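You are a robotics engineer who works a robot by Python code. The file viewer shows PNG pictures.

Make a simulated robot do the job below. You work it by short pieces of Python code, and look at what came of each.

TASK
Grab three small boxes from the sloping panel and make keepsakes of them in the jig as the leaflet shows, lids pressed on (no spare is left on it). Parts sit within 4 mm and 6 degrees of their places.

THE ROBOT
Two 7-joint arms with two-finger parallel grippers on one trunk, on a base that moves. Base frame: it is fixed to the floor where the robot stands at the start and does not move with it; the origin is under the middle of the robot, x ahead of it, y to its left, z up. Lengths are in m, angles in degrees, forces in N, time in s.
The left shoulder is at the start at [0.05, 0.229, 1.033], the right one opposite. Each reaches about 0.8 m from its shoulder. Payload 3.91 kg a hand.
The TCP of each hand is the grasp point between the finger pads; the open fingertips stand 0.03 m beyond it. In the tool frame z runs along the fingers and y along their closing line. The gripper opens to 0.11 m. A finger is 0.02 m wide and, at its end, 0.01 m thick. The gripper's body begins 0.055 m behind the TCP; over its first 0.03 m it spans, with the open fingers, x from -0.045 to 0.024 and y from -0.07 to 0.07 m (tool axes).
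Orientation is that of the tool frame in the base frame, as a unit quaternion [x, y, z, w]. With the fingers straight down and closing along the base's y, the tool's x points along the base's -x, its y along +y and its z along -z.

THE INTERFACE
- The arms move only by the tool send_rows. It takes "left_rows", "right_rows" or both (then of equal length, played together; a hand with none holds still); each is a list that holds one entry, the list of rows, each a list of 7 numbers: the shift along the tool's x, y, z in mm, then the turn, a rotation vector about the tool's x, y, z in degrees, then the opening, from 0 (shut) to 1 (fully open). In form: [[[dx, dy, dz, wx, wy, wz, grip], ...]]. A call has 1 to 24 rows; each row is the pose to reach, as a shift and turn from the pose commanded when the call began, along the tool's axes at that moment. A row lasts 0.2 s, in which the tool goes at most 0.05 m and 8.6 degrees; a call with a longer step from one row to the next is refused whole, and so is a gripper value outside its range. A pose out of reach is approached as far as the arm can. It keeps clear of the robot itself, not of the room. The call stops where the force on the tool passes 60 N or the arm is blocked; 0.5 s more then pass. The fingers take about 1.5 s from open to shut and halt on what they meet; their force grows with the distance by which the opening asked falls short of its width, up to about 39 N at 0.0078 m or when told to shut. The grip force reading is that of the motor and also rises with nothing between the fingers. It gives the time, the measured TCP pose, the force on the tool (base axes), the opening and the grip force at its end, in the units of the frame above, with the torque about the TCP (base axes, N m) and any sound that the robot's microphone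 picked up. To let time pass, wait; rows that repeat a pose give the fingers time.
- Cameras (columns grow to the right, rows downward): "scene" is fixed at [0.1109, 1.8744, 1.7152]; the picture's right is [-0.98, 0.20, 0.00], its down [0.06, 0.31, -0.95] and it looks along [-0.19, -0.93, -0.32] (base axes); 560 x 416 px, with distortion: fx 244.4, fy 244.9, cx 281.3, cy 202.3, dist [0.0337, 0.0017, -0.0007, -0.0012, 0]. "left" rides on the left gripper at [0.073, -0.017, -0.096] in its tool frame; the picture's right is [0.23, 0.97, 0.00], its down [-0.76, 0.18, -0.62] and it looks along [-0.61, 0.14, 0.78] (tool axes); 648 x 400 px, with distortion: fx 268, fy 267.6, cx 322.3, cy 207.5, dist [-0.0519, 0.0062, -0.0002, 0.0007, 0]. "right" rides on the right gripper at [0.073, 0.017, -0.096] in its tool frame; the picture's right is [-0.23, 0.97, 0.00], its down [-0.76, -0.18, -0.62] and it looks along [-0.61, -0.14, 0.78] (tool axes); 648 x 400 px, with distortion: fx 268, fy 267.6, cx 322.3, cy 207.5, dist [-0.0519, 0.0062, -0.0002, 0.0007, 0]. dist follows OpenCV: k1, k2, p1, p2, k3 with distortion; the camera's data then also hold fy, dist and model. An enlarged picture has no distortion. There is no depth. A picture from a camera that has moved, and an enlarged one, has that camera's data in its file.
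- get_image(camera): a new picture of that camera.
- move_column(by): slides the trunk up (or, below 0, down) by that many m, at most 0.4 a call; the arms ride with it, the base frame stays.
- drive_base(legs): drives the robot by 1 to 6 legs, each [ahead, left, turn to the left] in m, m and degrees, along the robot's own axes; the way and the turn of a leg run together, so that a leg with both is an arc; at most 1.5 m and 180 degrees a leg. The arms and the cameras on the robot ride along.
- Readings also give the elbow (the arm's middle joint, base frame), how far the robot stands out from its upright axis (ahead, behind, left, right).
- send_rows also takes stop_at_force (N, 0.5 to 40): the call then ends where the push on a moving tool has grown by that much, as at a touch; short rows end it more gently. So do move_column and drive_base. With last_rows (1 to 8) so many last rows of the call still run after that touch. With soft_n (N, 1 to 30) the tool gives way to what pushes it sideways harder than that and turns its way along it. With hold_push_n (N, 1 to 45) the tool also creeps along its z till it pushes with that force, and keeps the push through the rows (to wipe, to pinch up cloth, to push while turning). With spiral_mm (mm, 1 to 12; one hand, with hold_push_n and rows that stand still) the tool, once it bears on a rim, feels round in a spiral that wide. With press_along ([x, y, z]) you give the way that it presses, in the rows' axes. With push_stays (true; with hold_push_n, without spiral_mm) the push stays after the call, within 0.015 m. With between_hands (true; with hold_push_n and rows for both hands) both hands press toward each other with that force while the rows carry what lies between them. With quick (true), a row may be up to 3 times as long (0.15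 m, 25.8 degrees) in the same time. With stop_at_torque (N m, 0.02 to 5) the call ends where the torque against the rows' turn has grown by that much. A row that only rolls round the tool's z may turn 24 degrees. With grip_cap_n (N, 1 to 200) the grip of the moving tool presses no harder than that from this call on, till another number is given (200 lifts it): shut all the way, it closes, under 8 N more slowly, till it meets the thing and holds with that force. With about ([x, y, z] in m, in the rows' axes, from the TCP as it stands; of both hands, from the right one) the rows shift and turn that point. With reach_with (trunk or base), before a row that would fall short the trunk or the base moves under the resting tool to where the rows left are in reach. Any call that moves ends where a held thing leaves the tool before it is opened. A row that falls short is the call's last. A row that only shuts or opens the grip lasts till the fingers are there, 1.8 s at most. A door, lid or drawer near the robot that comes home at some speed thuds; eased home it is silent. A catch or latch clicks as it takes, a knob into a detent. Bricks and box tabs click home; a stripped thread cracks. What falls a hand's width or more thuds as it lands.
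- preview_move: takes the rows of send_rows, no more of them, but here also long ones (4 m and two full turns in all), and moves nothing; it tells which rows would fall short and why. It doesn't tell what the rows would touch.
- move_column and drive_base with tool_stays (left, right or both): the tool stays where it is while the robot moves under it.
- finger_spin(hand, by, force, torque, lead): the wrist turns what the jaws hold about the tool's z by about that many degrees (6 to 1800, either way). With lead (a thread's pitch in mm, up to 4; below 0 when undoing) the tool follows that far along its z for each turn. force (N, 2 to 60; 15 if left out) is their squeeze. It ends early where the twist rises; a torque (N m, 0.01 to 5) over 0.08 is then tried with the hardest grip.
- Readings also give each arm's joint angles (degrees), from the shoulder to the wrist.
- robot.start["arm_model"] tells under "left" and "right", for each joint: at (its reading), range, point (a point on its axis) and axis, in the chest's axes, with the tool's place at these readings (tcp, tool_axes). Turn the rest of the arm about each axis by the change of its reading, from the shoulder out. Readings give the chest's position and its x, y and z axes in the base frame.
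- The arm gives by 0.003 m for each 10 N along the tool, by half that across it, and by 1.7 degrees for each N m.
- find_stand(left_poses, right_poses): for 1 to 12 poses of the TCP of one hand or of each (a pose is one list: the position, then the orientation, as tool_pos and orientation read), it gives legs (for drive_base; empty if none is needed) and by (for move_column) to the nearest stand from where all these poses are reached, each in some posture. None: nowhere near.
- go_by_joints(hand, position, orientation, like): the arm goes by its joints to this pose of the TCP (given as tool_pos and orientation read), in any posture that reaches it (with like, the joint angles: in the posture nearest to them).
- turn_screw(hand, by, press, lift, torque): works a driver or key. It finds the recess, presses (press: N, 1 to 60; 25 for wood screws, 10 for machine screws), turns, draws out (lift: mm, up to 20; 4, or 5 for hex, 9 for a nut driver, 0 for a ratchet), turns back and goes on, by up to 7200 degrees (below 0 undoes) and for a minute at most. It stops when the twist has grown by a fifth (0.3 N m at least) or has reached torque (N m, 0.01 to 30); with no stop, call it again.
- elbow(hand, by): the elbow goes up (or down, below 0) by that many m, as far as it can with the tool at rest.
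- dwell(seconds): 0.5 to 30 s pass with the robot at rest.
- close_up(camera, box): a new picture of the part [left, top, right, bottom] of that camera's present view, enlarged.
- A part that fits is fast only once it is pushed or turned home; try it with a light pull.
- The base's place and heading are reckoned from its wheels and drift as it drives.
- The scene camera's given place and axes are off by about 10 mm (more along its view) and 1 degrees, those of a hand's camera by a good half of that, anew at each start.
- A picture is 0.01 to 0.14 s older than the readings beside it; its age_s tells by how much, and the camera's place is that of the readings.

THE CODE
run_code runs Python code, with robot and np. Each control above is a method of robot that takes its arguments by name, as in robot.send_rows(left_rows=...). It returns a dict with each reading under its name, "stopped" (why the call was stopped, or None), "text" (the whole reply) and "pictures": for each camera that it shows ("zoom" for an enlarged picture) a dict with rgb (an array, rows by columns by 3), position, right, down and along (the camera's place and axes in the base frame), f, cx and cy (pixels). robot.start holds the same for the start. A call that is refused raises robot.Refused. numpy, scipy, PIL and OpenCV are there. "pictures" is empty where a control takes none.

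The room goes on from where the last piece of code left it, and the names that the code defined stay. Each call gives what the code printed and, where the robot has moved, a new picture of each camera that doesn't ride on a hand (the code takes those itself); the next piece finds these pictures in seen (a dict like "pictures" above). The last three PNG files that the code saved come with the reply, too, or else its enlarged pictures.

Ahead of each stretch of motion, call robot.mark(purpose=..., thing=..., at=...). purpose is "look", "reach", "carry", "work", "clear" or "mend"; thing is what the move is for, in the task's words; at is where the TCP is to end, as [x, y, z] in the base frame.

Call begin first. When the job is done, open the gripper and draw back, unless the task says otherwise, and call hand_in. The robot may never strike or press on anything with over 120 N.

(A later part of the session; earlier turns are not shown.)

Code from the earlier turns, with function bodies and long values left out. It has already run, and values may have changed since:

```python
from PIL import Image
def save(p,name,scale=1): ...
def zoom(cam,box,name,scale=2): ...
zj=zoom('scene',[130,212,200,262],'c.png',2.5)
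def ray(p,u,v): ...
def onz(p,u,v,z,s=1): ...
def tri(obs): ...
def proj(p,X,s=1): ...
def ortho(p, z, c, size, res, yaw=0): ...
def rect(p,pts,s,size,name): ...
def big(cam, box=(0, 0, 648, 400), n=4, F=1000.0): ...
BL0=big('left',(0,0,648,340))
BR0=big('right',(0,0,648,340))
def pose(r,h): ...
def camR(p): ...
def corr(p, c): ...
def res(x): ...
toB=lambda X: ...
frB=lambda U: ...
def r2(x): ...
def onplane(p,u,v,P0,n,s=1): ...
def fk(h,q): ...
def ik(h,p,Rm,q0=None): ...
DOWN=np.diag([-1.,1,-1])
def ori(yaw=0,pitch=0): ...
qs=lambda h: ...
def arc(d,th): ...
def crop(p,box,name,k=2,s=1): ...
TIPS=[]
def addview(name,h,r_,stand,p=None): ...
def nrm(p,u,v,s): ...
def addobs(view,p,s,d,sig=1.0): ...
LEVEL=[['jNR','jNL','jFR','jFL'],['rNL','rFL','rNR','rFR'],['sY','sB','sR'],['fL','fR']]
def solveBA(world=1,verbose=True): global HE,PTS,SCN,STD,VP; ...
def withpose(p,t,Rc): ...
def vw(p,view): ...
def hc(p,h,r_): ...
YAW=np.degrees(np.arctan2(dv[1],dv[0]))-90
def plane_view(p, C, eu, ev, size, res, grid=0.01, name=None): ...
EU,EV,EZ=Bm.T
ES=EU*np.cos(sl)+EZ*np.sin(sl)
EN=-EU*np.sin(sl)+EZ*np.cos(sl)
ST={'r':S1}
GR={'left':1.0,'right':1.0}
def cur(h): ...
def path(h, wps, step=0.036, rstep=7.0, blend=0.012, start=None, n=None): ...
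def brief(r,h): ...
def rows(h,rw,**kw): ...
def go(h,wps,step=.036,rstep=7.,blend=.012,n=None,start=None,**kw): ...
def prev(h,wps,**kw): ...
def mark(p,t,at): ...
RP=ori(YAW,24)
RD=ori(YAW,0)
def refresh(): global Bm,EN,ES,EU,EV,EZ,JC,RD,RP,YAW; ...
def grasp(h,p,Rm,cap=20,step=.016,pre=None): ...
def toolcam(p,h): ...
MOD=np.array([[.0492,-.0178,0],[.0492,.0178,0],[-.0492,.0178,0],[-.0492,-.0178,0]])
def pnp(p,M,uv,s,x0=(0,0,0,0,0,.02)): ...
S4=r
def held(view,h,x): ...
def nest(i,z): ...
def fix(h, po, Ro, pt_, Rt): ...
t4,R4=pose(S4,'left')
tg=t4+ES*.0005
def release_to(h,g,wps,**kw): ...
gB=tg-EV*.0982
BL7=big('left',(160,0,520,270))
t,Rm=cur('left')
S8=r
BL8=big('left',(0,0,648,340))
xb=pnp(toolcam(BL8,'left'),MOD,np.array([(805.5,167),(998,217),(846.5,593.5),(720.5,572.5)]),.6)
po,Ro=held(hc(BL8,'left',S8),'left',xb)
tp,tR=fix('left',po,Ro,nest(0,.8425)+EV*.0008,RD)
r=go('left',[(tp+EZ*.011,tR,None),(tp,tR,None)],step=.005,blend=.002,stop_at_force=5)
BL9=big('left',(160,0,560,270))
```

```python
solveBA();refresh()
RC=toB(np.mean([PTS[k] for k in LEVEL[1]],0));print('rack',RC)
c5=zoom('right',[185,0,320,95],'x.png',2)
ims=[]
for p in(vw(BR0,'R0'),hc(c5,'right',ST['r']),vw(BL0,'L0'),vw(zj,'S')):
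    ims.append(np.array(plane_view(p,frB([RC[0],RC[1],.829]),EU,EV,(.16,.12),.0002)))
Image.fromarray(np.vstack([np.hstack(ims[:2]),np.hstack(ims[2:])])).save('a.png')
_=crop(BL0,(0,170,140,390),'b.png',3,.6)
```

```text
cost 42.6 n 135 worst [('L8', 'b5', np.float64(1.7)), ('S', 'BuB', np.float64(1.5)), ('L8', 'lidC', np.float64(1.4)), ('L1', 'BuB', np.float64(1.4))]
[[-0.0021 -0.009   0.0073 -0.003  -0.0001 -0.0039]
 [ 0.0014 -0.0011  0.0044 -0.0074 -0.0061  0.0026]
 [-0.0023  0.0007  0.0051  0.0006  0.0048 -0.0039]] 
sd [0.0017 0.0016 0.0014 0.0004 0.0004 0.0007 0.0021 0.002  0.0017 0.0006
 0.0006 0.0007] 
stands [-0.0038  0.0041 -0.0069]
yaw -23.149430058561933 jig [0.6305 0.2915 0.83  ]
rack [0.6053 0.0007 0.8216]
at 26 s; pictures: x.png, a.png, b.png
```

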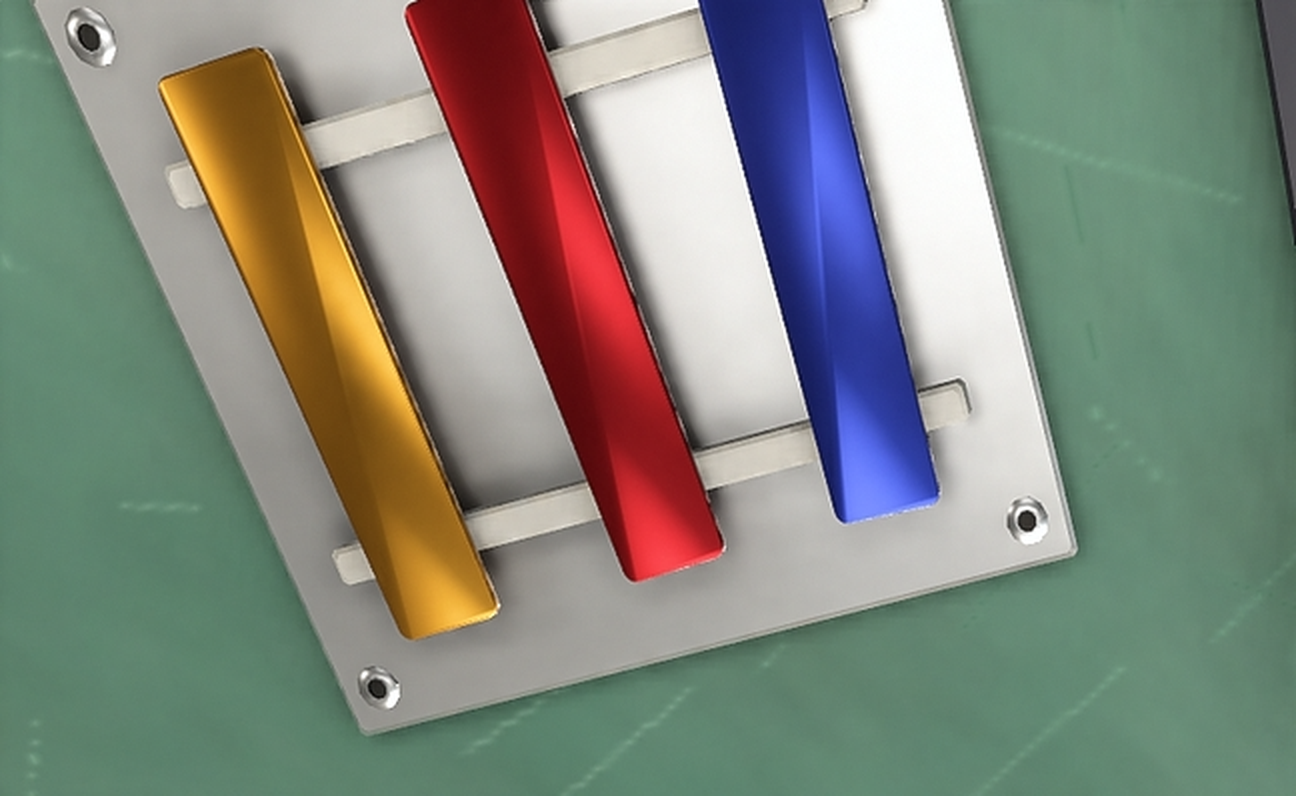

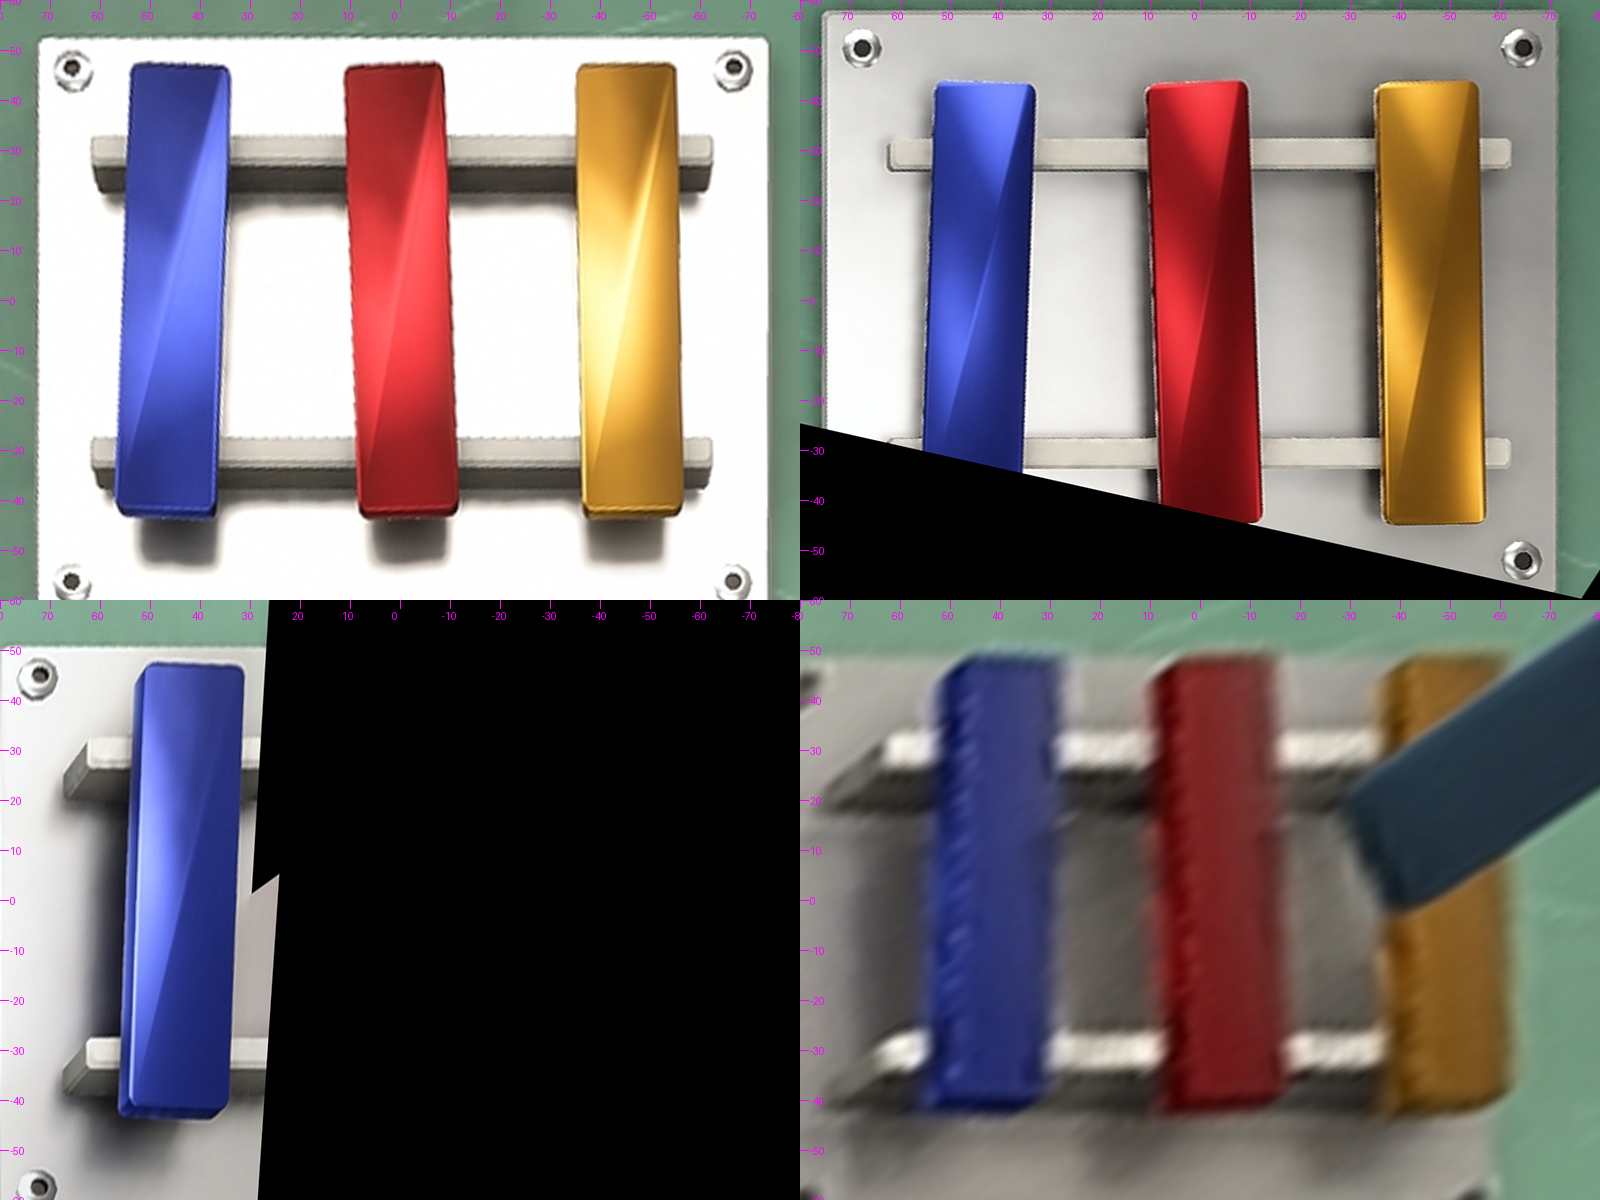

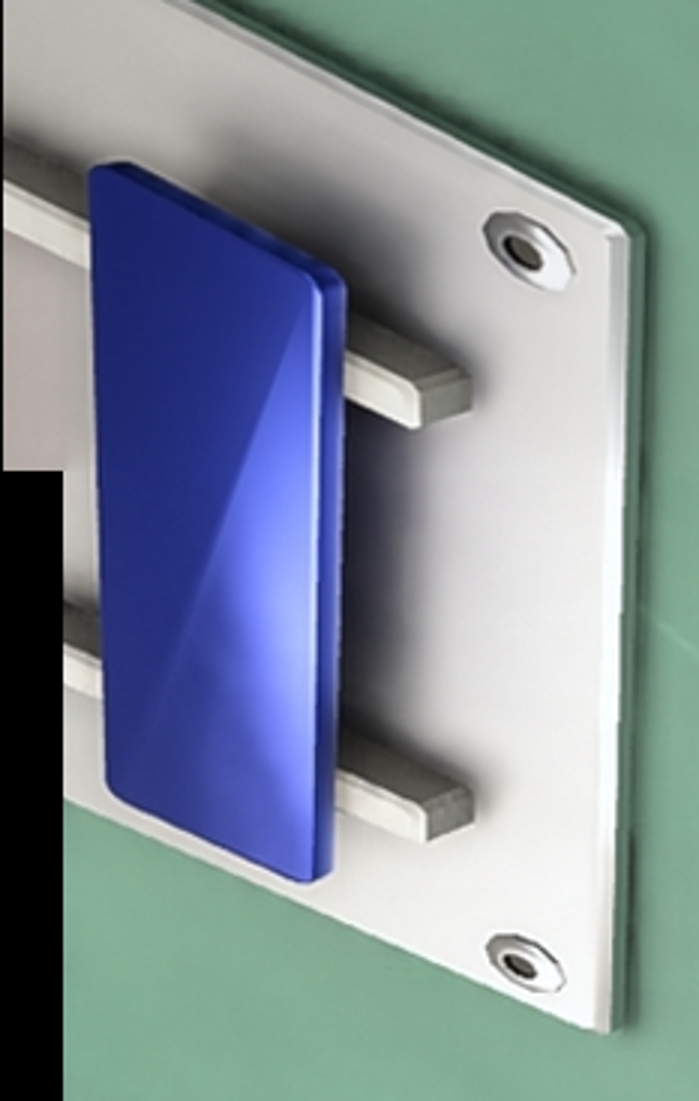

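```python
def go2(wl,wr,kl={},kr={},**kw):
    n=max(len(path('left',wl,**kl)),len(path('right',wr,**kr)));a=path('left',wl,n=n,**kl);b=path('right',wr,n=n,**kr)
    r=robot.send_rows(left_rows=[a],right_rows=[b],**kw);ST['r']=r;GR['left']=a[-1][6];GR['right']=b[-1][6];brief(r,'left');brief(r,'right');return r
t,Rm=cur('left');gR=tg-EV*.1968-EN*.0005
TAG={'amber':(-.0458,.9),'red':(-.0007,2.0),'blue':(.0448,-2.0)}
def tagp(c,z): return frB([RC[0],RC[1]+TAG[c][0],z]),ori(YAW+TAG[c][1],0)
mark('clear','blue box',t);rows('left',[[0,0,0,0,0,0,.66]])
mark('reach','red box',gR)
pa,Ra=tagp('amber',.885)
r=go2([(t+EZ*.055,RD,None),(gR+EN*.055,RP,None),(gR,RP,None)],[(pa+EZ*.04,Ra,.3),(pa,Ra,.3)],dict(step=.034),dict(step=.034));S10=r
BL10=big('left',(160,0,520,270));save(BL10,'a.png',.8)
BR10=big('right',(0,0,648,340));save(BR10,'b.png',.6)
```

```text
left t 27.0 uvz [0.6309 0.2898 0.8687] rpy [-0.16  0.79  0.3 ] F [-0.2  0.3 -0.3] T [ 0.01  0.02 -0.03] w 0.0723 gf 0.0 stop None ["left joints allow a turn about the tool's z of: [260.0, -80.0]"]
left t 30.5 uvz [0.96   0.3412 0.9707] rpy [  0.02 -24.04  -0.21] F [0.1 0.5 0.1] T [ 0.01  0.02 -0.02] w 0.0723 gf 0.1 stop None ["left joints allow a turn about the tool's z of: [210.0, -130.0]", "right joints allow a turn about the tool's z of: [290.0, -40.0]"]
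right t 30.5 uvz [ 0.6061 -0.0432  0.8851] rpy [0.11 0.02 0.89] F [-0.7  0.1  0.7] T [-0.01 -0.    0.  ] w 0.0336 gf 0.1 stop None ["left joints allow a turn about the tool's z of: [210.0, -130.0]", "right joints allow a turn about the tool's z of: [290.0, -40.0]"]
at 30 s; pictures: scene, a.png, b.png
```

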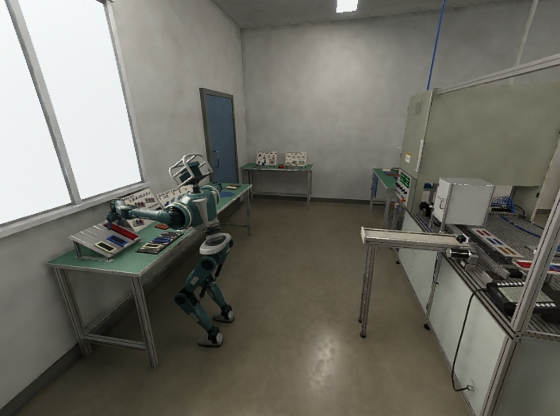

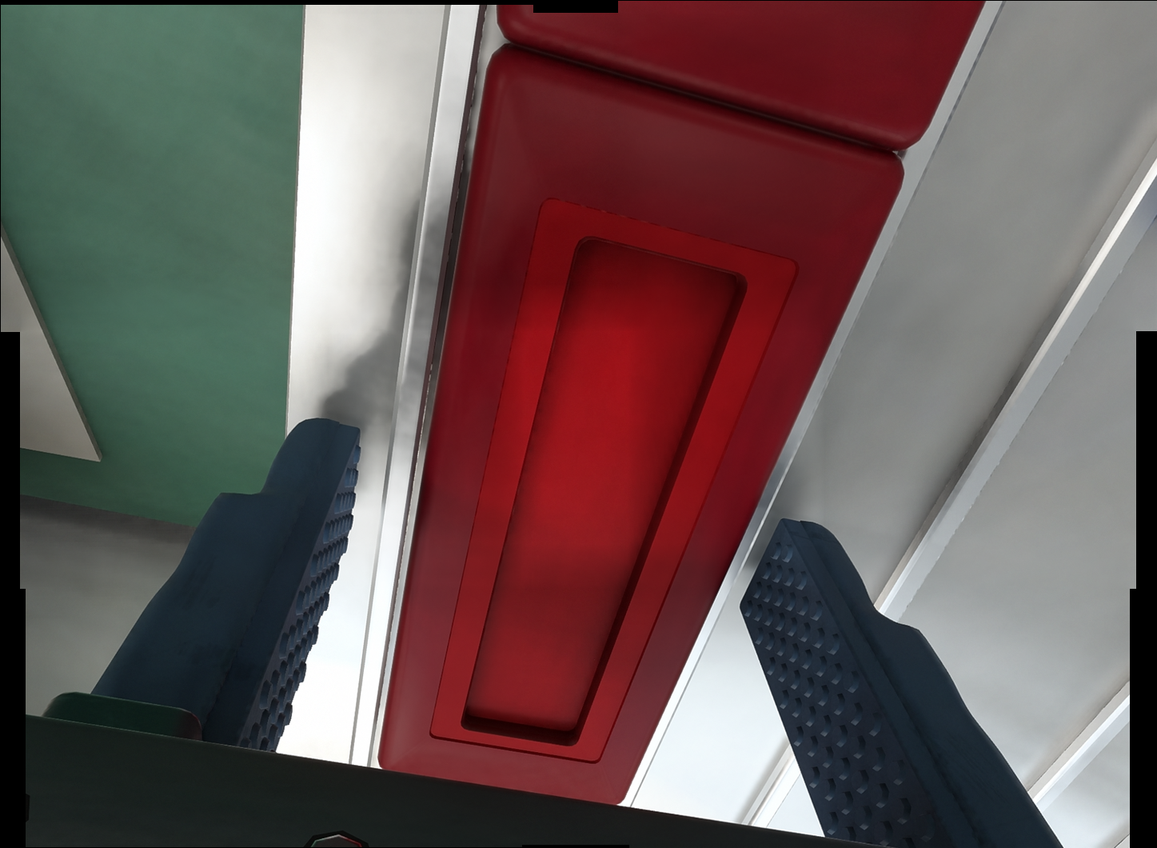

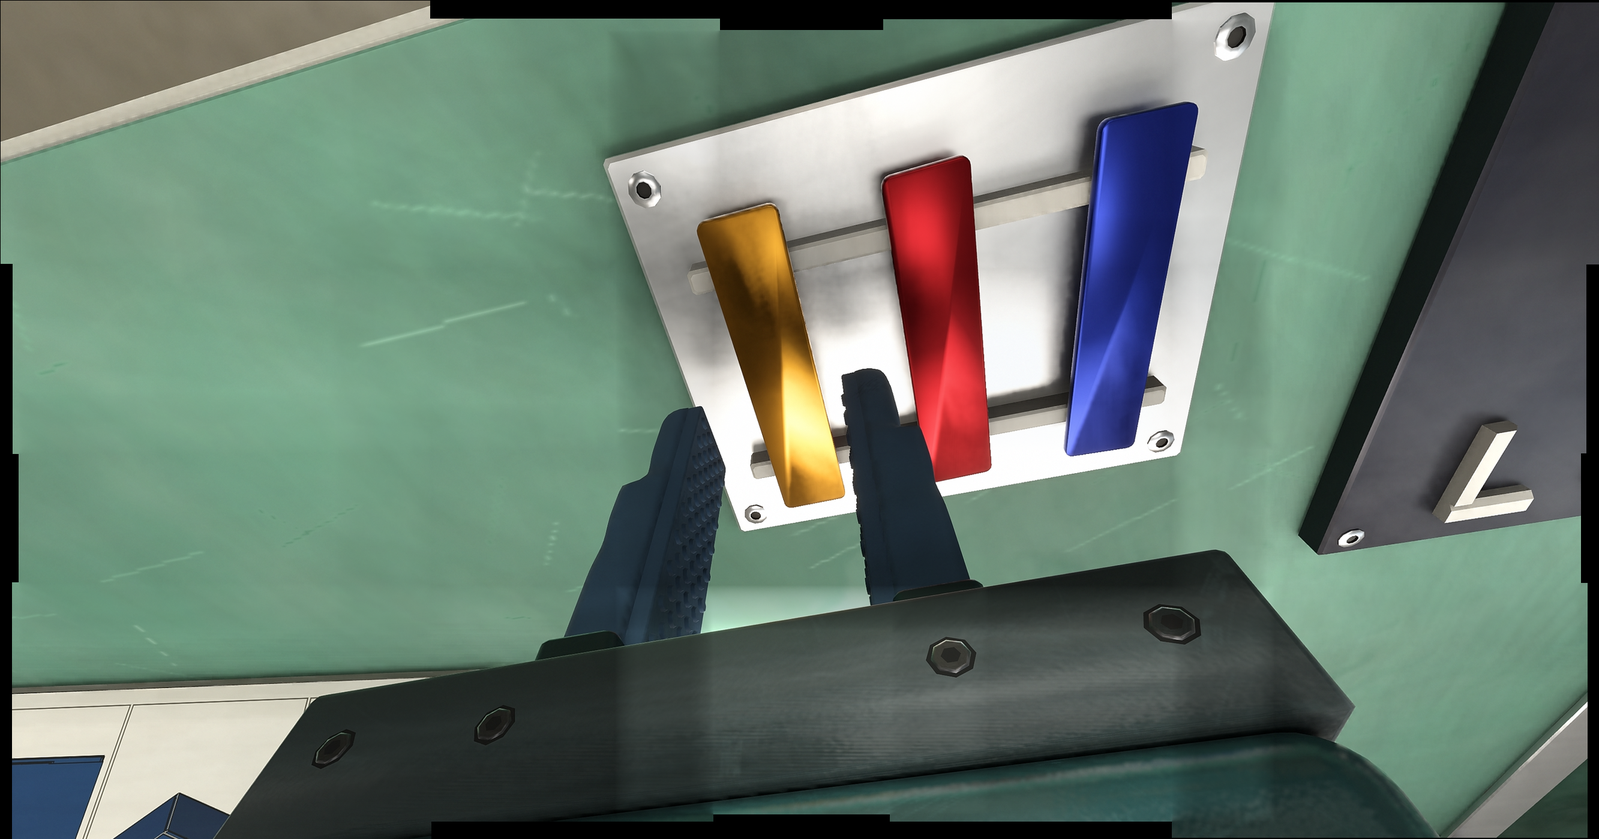

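```python
x=pnp(toolcam(BL10,'left'),MOD,np.array([(542.5,196),(801,262),(599,764),(429,736)]),.8)
r=rows('left',[[0,float(x[4]*1000),0,0,0,0,0]],grip_cap_n=20)
if r['left_grip_width']>.057: r=rows('left',[[0,0,0,0,0,0,0]])
assert .052<r['left_grip_width']<.057
t,Rm=cur('left');mark('carry','red box',nest(-1,.866))
r=go('left',[(t+EN*.05+ES*.005,Rm,None),(nest(-1,.935)+EU*.01,RD,None),(nest(-1,.886)-EU*.001,RD,None)],step=.034);S11=r
BL11=big('left',(0,0,648,340));save(BL11,'a.png',.6)
_=plane_view(hc(BL11,'left',S11),nest(-1,PTS['b1'][2]),EU,EV,(.3,.18),.0002,name='b.png')
```

```text
rot [-0.63 -0.01 -0.33] pos mm [-0.03  1.74 23.41] res 0.5
left t 31.6 uvz [0.9598 0.3429 0.9701] rpy [ -0.08 -24.17  -0.19] F [0.5 0.4 0.8] T [ 0.02 -0.05  0.  ] w 0.0545 gf 18.3 stop None ["left joints allow a turn about the tool's z of: [210.0, -130.0]"]
left t 35.0 uvz [0.6305 0.1914 0.8874] rpy [0.22 0.05 0.08] F [-0.4 -0.3 -0.7] T [ 0.01 -0.04 -0.02] w 0.0544 gf 17.7 stop None ["left joints allow a turn about the tool's z of: [260.0, -70.0]"]
at 35 s; pictures: scene, a.png, b.png
```

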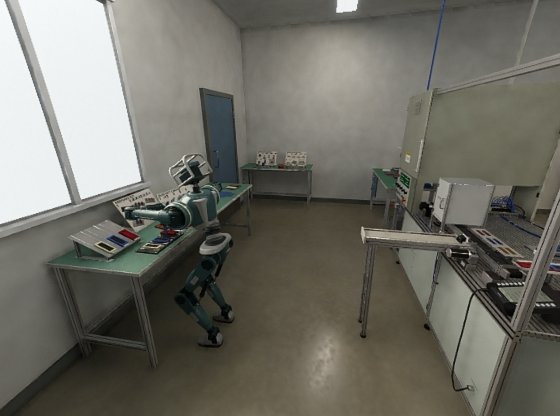

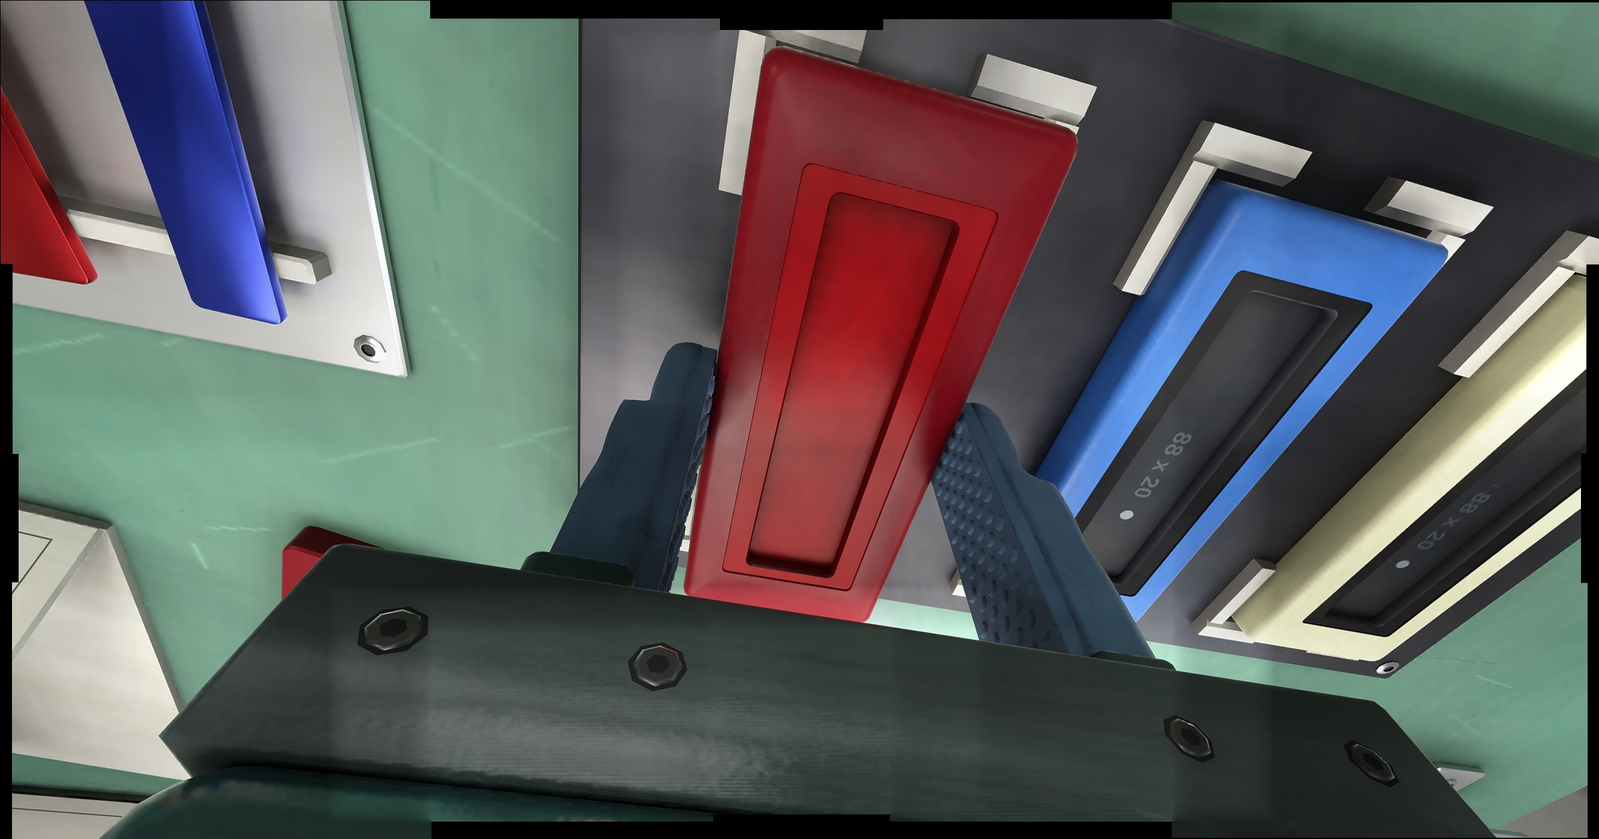

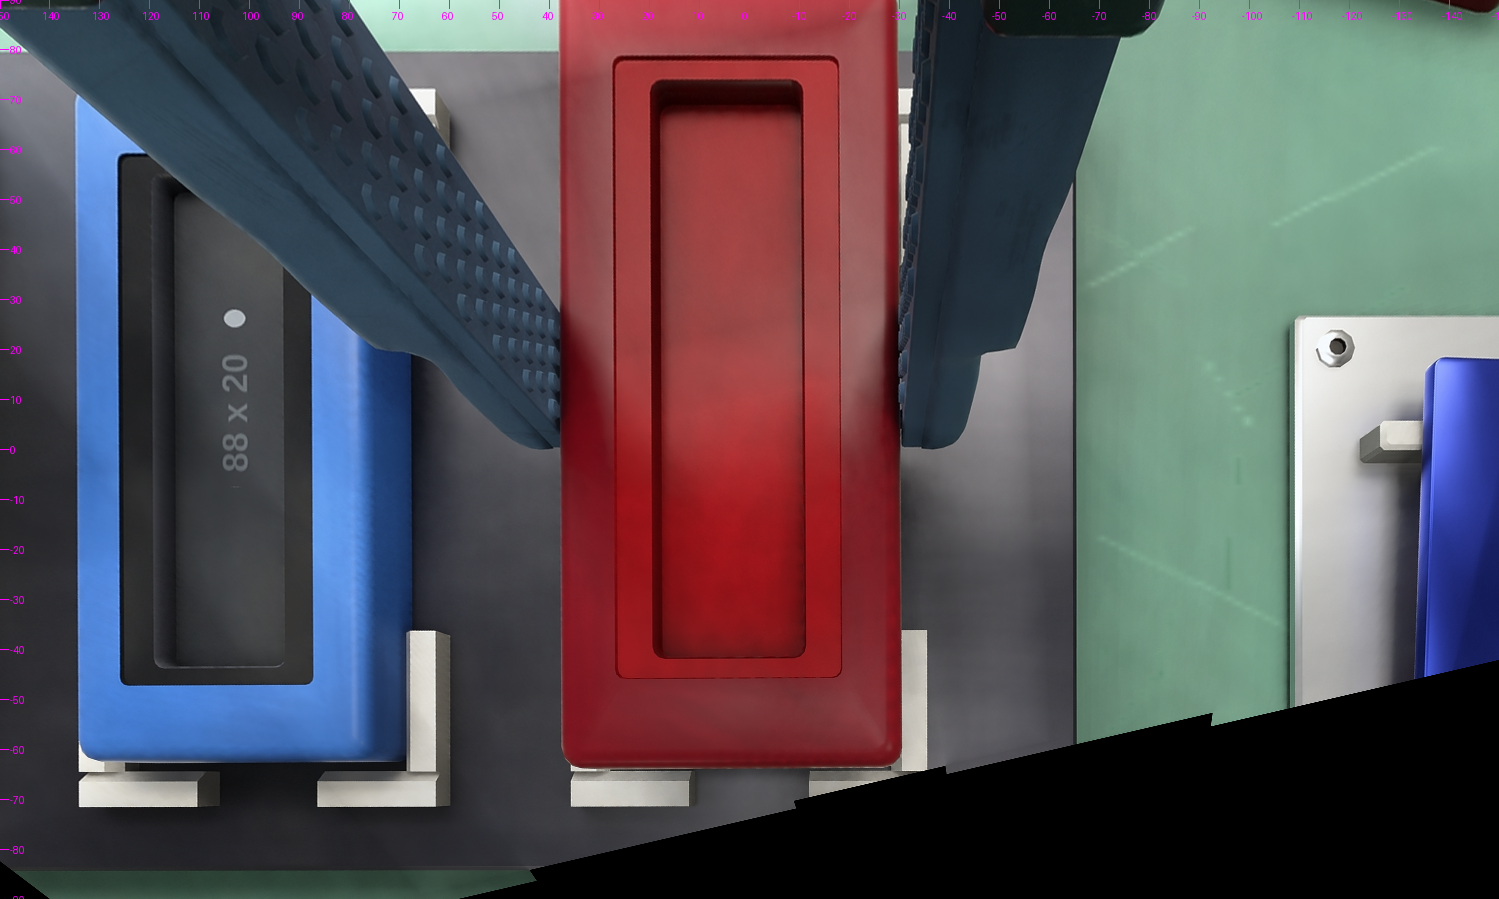

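```python
xb=pnp(toolcam(BL11,'left'),MOD,np.array([(804.5,161.5),(1000,210.5),(848.5,591),(721.5,571)]),.6)
po,Ro=held(hc(BL11,'left',S11),'left',xb)
tp,tR=fix('left',po,Ro,nest(-1,.843)+EV*.0003+EU*.0004,RD)
addview('L11','left',S11,1,BL11);addobs('L11',BL11,.6,{'jFL':(1388,667.5),'rFL':(368,350)},1.0)
addview('R10','right',S10,1,BR10);addobs('R10',BR10,.6,{'jFR':(1352,538.5),'rFL':(1162,441.5),'rFR':(755.5,515),'rNR':(643.5,190),'rNL':(1236.5,36.5)},1.0)
w=.0336/2
for X,(u,v) in(([.01,-w,.03],(701,407)),([.01,w,.03],(843,375))): TIPS.append(('right',np.array(X),nrm(BR10,u,v,.6),3/600))
mark('carry','red box',tp)
r=go('left',[(tp+EZ*.011,tR,None),(tp,tR,None)],step=.005,blend=.002,stop_at_force=5);S12=r
BL12=big('left',(160,0,560,270));save(BL12,'a.png',.7)
z1=zoom('scene',[136,224,184,260],'b.png',2)
```

```text
rot [ 0.42  0.01 -0.2 ] pos mm [ 0.56  0.03 22.97] res 0.7
held at [0.63   0.1915 0.8644] rpy [-0.27  0.03  0.29]
left t 36.7 uvz [0.6303 0.1941 0.8688] rpy [-0.14  0.09 -0.03] F [-0.1 -2.9  0. ] T [-0.1  -0.01  0.  ] w 0.0544 gf 18.7 stop stopped in row 6 (left hand): the force on the tool changed by as much as was asked; the commanded pose now lies on the row's line, as far along as the tool got ["left joints allow a turn about the tool's z of: [260.0, -90.0]", "stopped in row 6 (left hand): the force on the tool changed by as much as was asked; the commanded pose now lies on the row's line, as far along as the tool got"]
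at 37 s; pictures: scene, a.png, b.png
```

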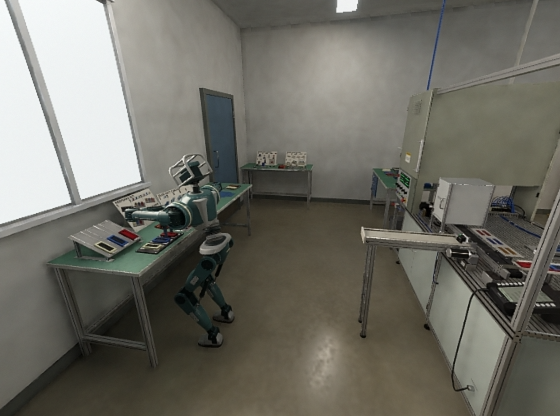

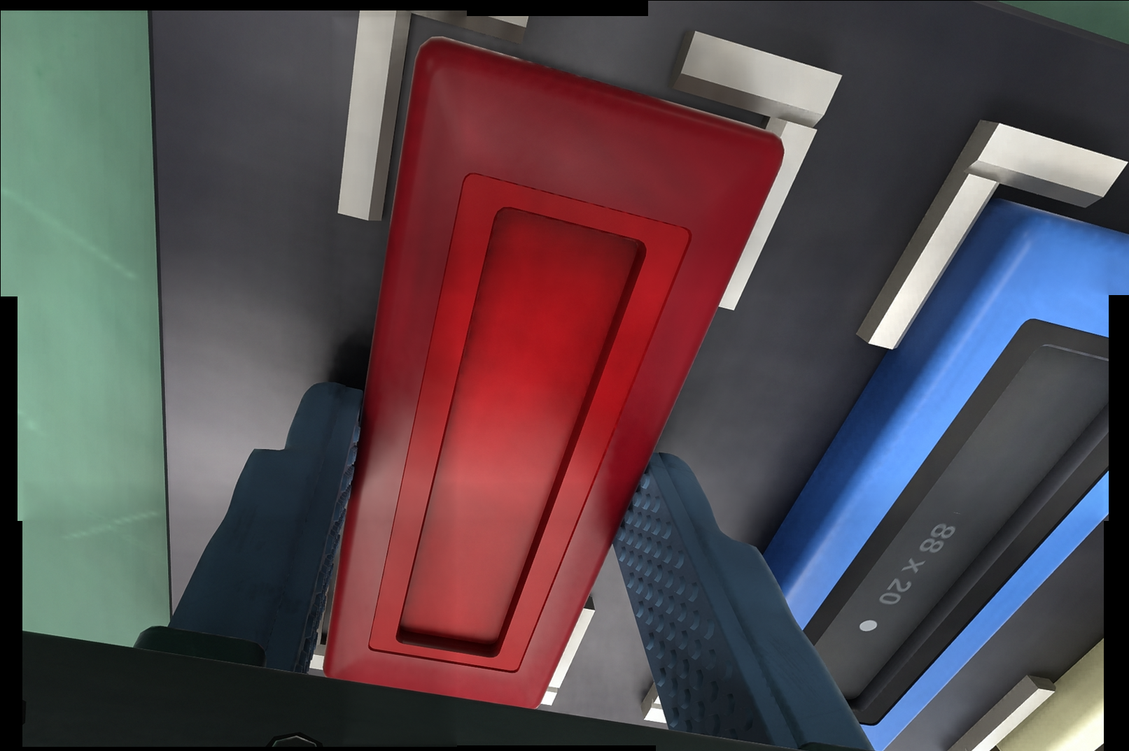

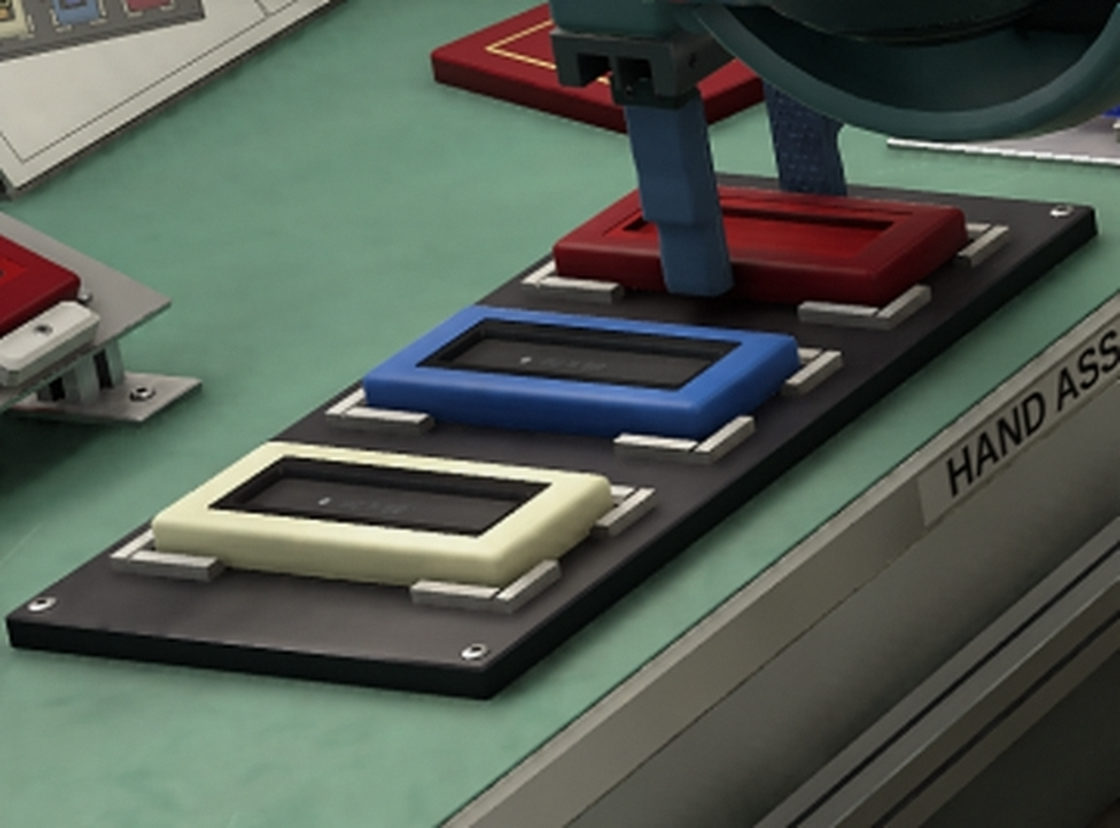

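```python
r=rows('left',[[0,-1,.5,0,0,0,0],[0,-1,2,0,0,0,0],[0,-1,3.6,0,0,0,0]],stop_at_force=6);S12=r
BL12=big('left',(160,0,560,270));save(BL12,'a.png',.7)
z1=zoom('scene',[136,224,184,260],'b.png',2)
solveBA();refresh()
RC=toB(np.mean([PTS[k] for k in LEVEL[1]],0));print('rack',RC)
_=plane_view(vw(BR10,'R10'),frB([RC[0],RC[1],RC[2]+.0114]),EU,EV,(.16,.12),.000125,name='c.png')
```

```text
left t 38.1 uvz [0.6311 0.1936 0.8669] rpy [ 0.14 -0.09  0.08] F [ 0.6 -0.4  1. ] T [-0.04  0.04 -0.06] w 0.0544 gf 17.8 stop stopped in row 3 (left hand): the force on the tool changed by as much as was asked; the commanded pose now lies on the row's line, as far along as the tool got ["left joints allow a turn about the tool's z of: [260.0, -90.0]", "stopped in row 3 (left hand): the force on the tool changed by as much as was asked; the commanded pose now lies on the row's line, as far along as the tool got"]
cost 48.2 n 142 worst [('L8', 'b5', np.float64(1.6)), ('S', 'BuB', np.float64(1.6)), ('S', 'rNR', np.float64(1.5)), ('L8', 'lidC', np.float64(1.4))]
[[-0.0021 -0.0082  0.0077 -0.0015 -0.0014 -0.0047]
 [ 0.0016 -0.0008  0.0049 -0.0075 -0.006   0.0026]
 [-0.0018  0.0023  0.006   0.0005  0.0042 -0.0034]] 
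sd [0.0017 0.0014 0.0012 0.0004 0.0004 0.0006 0.0019 0.0018 0.0015 0.0005
 0.0005 0.0006] 
stands [-0.0028  0.0033 -0.0054]
yaw -23.11796729685426 jig [0.6307 0.2914 0.8302]
rack [0.6057 0.0012 0.822 ]
at 38 s; pictures: scene, a.png, b.png, c.png
```

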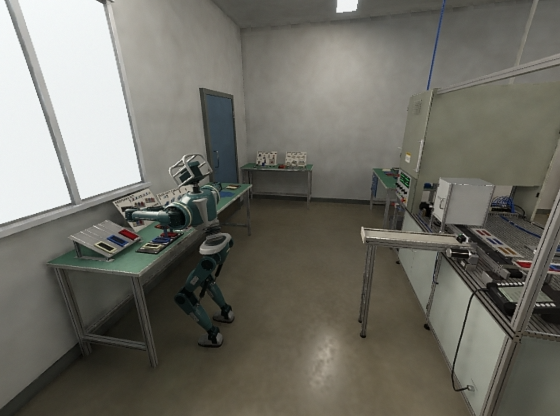

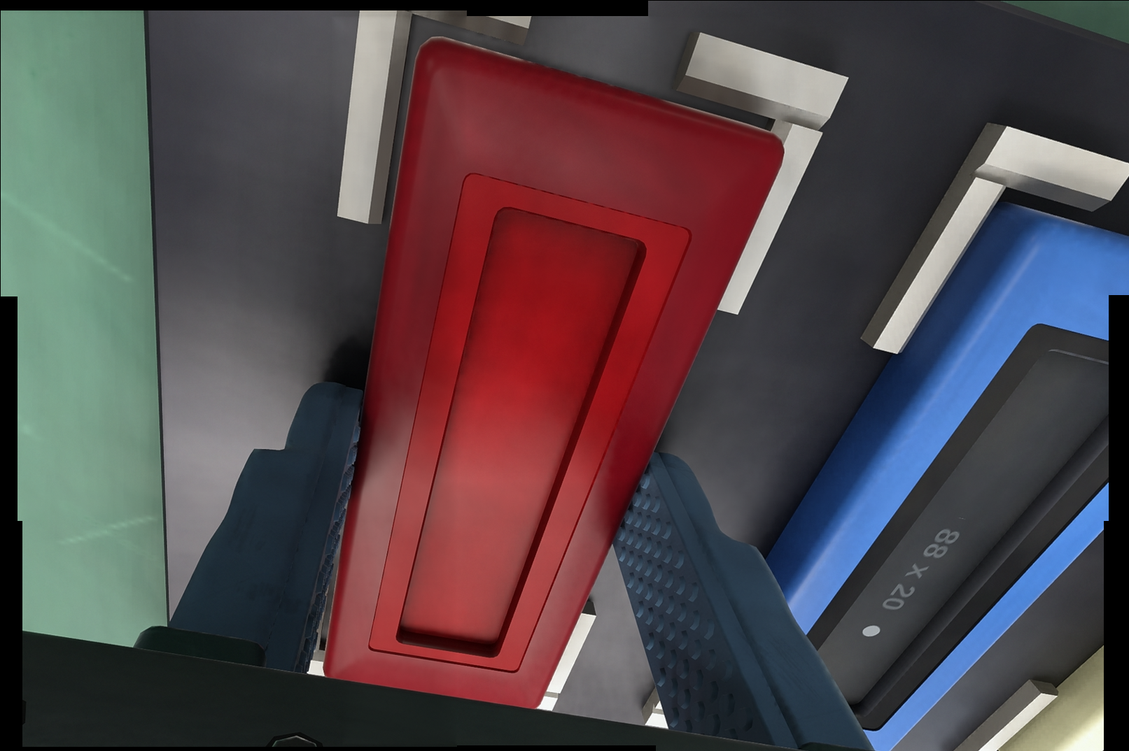

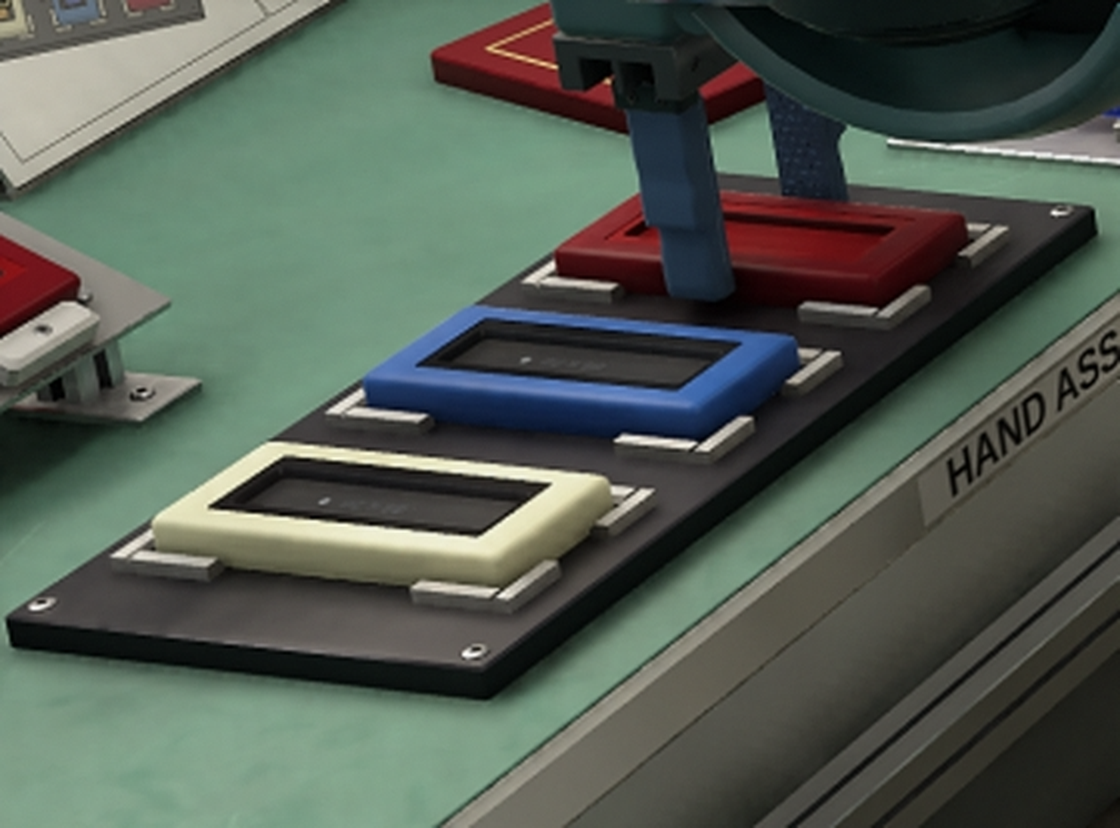

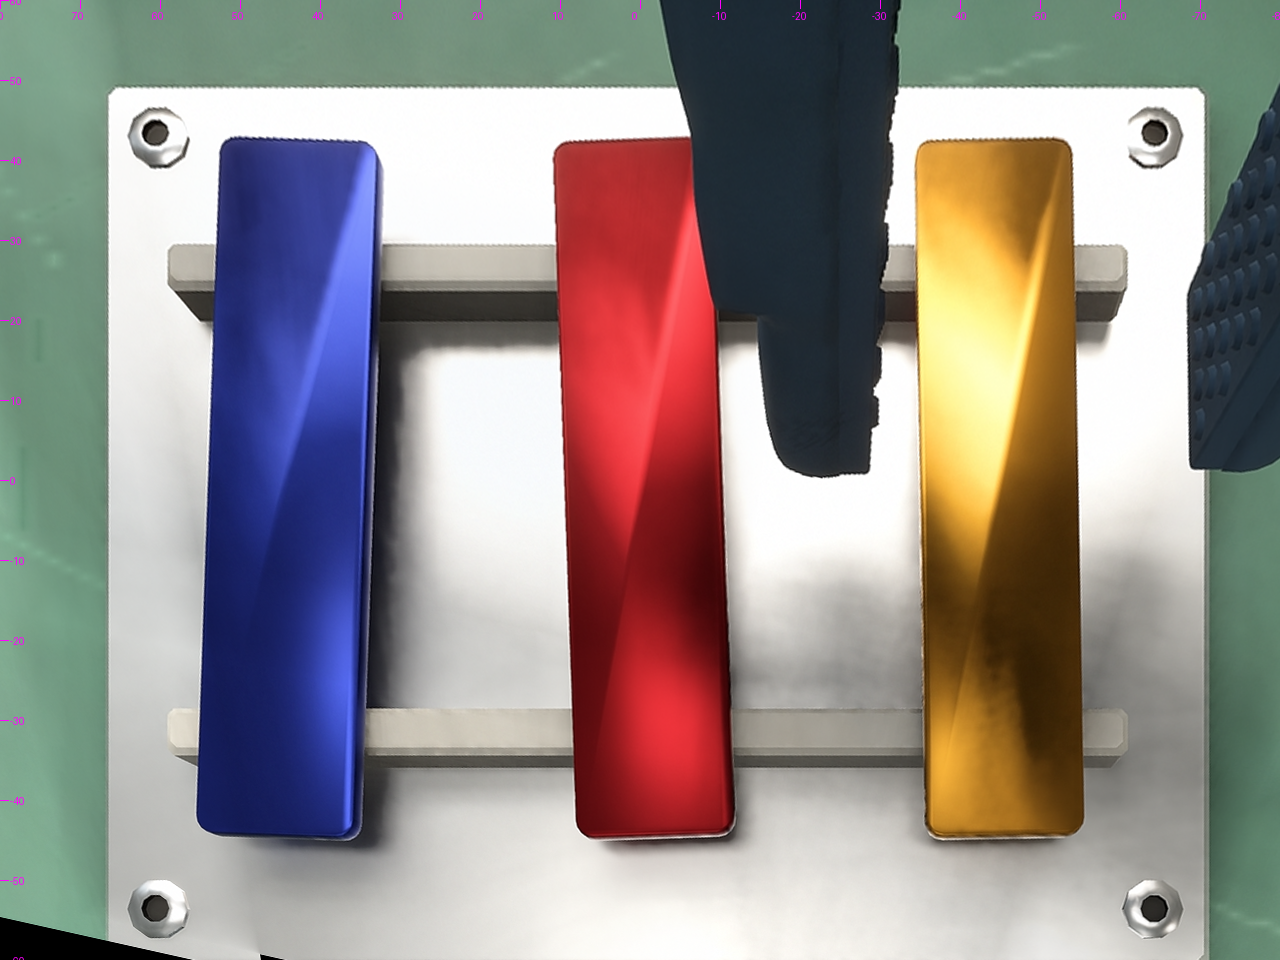

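```python
TAG={'amber':(-.0452,.9),'red':(-.0003,2.0),'blue':(.0446,-2.0)}
t,Rm=cur('left');park=frB([.64,.59,.98])
mark('clear','red box',park);rows('left',[[0,0,0,0,0,0,.66]])
pa,Ra=tagp('amber',.8592);mark('reach','amber tag',pa)
r=go2([(t+EZ*.06,RD,None),(park,RD,.72)],[(pa+EZ*.012,Ra,None),(pa,Ra,None)],dict(step=.036),dict(step=.02,blend=.003));S13=r
BR13=big('right',(160,0,560,270));save(BR13,'a.png',.8)
```

```text
left t 38.6 uvz [0.6312 0.1933 0.8668] rpy [ 0.14 -0.09  0.05] F [ 0.2 -0.4 -0.2] T [-0.01 -0.    0.  ] w 0.0722 gf 0.1 stop None ["left joints allow a turn about the tool's z of: [260.0, -90.0]"]
left t 42.0 uvz [0.6422 0.5914 0.9812] rpy [ 0.25 -0.06 -0.65] F [0.2 0.2 0.4] T [ 0.01  0.01 -0.01] w 0.0786 gf 0.0 stop None ["left joints allow a turn about the tool's z of: [210.0, -120.0]", "right joints allow a turn about the tool's z of: [300.0, -40.0]"]
right t 42.0 uvz [ 0.6058 -0.0446  0.86  ] rpy [0.11 0.02 0.86] F [ 0.5  0.2 -0.2] T [ 0.01 -0.01  0.03] w 0.0336 gf 0.0 stop None ["left joints allow a turn about the tool's z of: [210.0, -120.0]", "right joints allow a turn about the tool's z of: [300.0, -40.0]"]
at 42 s; pictures: scene, a.png
```

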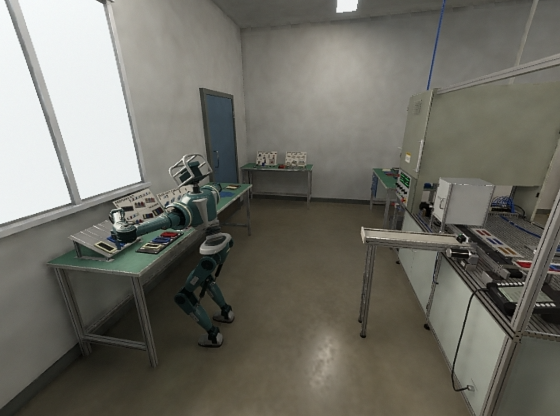

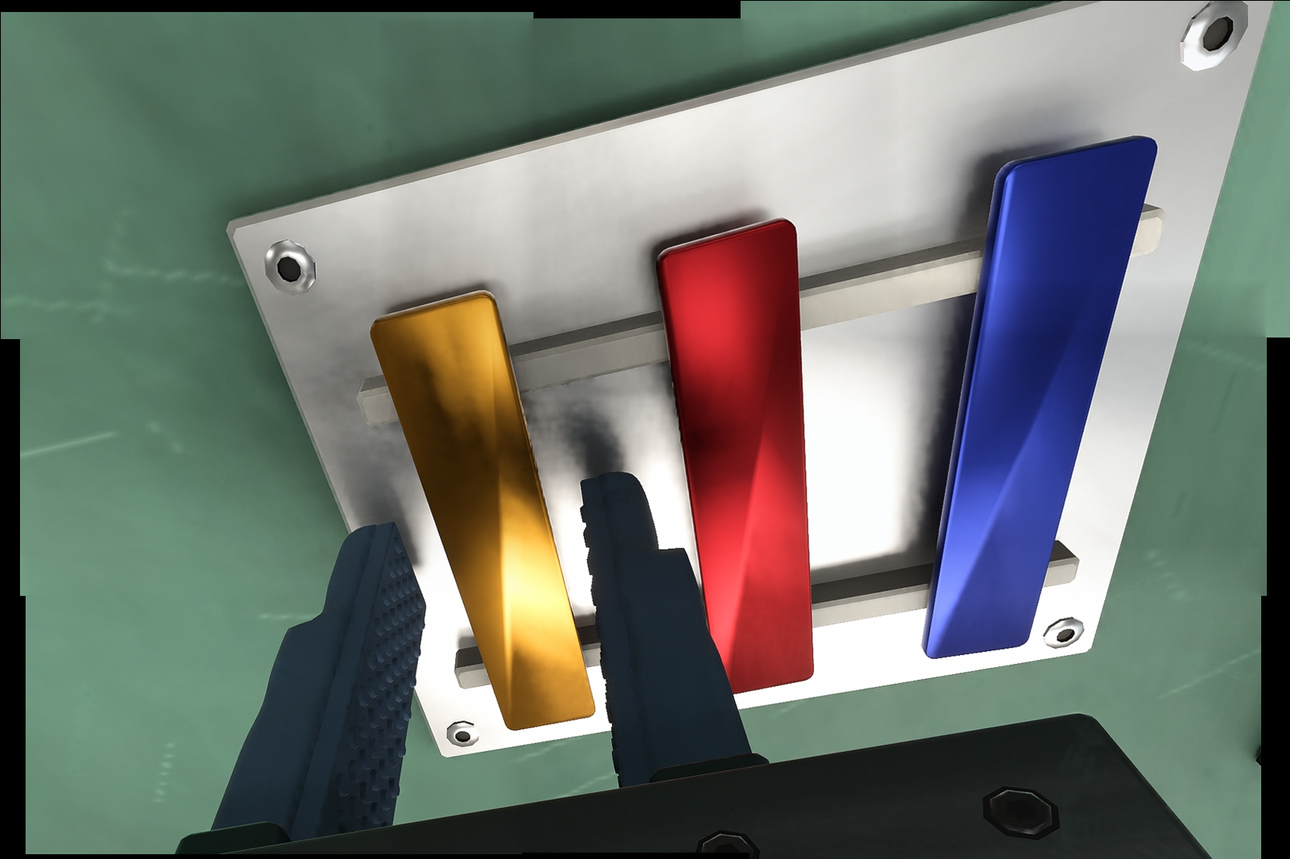

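```python
RM=np.array([DOWN@(toB(PTS[k])-RC) for k in('rNR','rNL','rFL','rFR')])
x=pnp(toolcam(BR13,'right'),RM,np.array([(289,268),(1217,33),(1065,634),(462.5,735.5)]),.8)
ztop=x[5]-.0102;print('tag top in tool',ztop)
dz=float(np.clip((ztop-.0272)*1000,-1,1.5))
r=rows('right',[[0,0,dz,0,0,0,0]],grip_cap_n=15)
if r['right_grip_width']>.022: r=rows('right',[[0,0,0,0,0,0,0]])
S14=r
BR14=big('right',(160,0,560,270));save(BR14,'a.png',.8)
```

```text
rot [ 0.28 -0.    0.96] pos mm [-0.74 45.61 38.13] res 0.4
tag top in tool 0.02792841988052131
right t 43.2 uvz [ 0.6038 -0.0462  0.8583] rpy [0.11 0.02 0.86] F [-0.3  0.4  0.3] T [-0.04 -0.02  0.  ] w 0.0195 gf 14.6 stop None ["right joints allow a turn about the tool's z of: [300.0, -40.0]"]
at 43 s; pictures: scene, a.png
```

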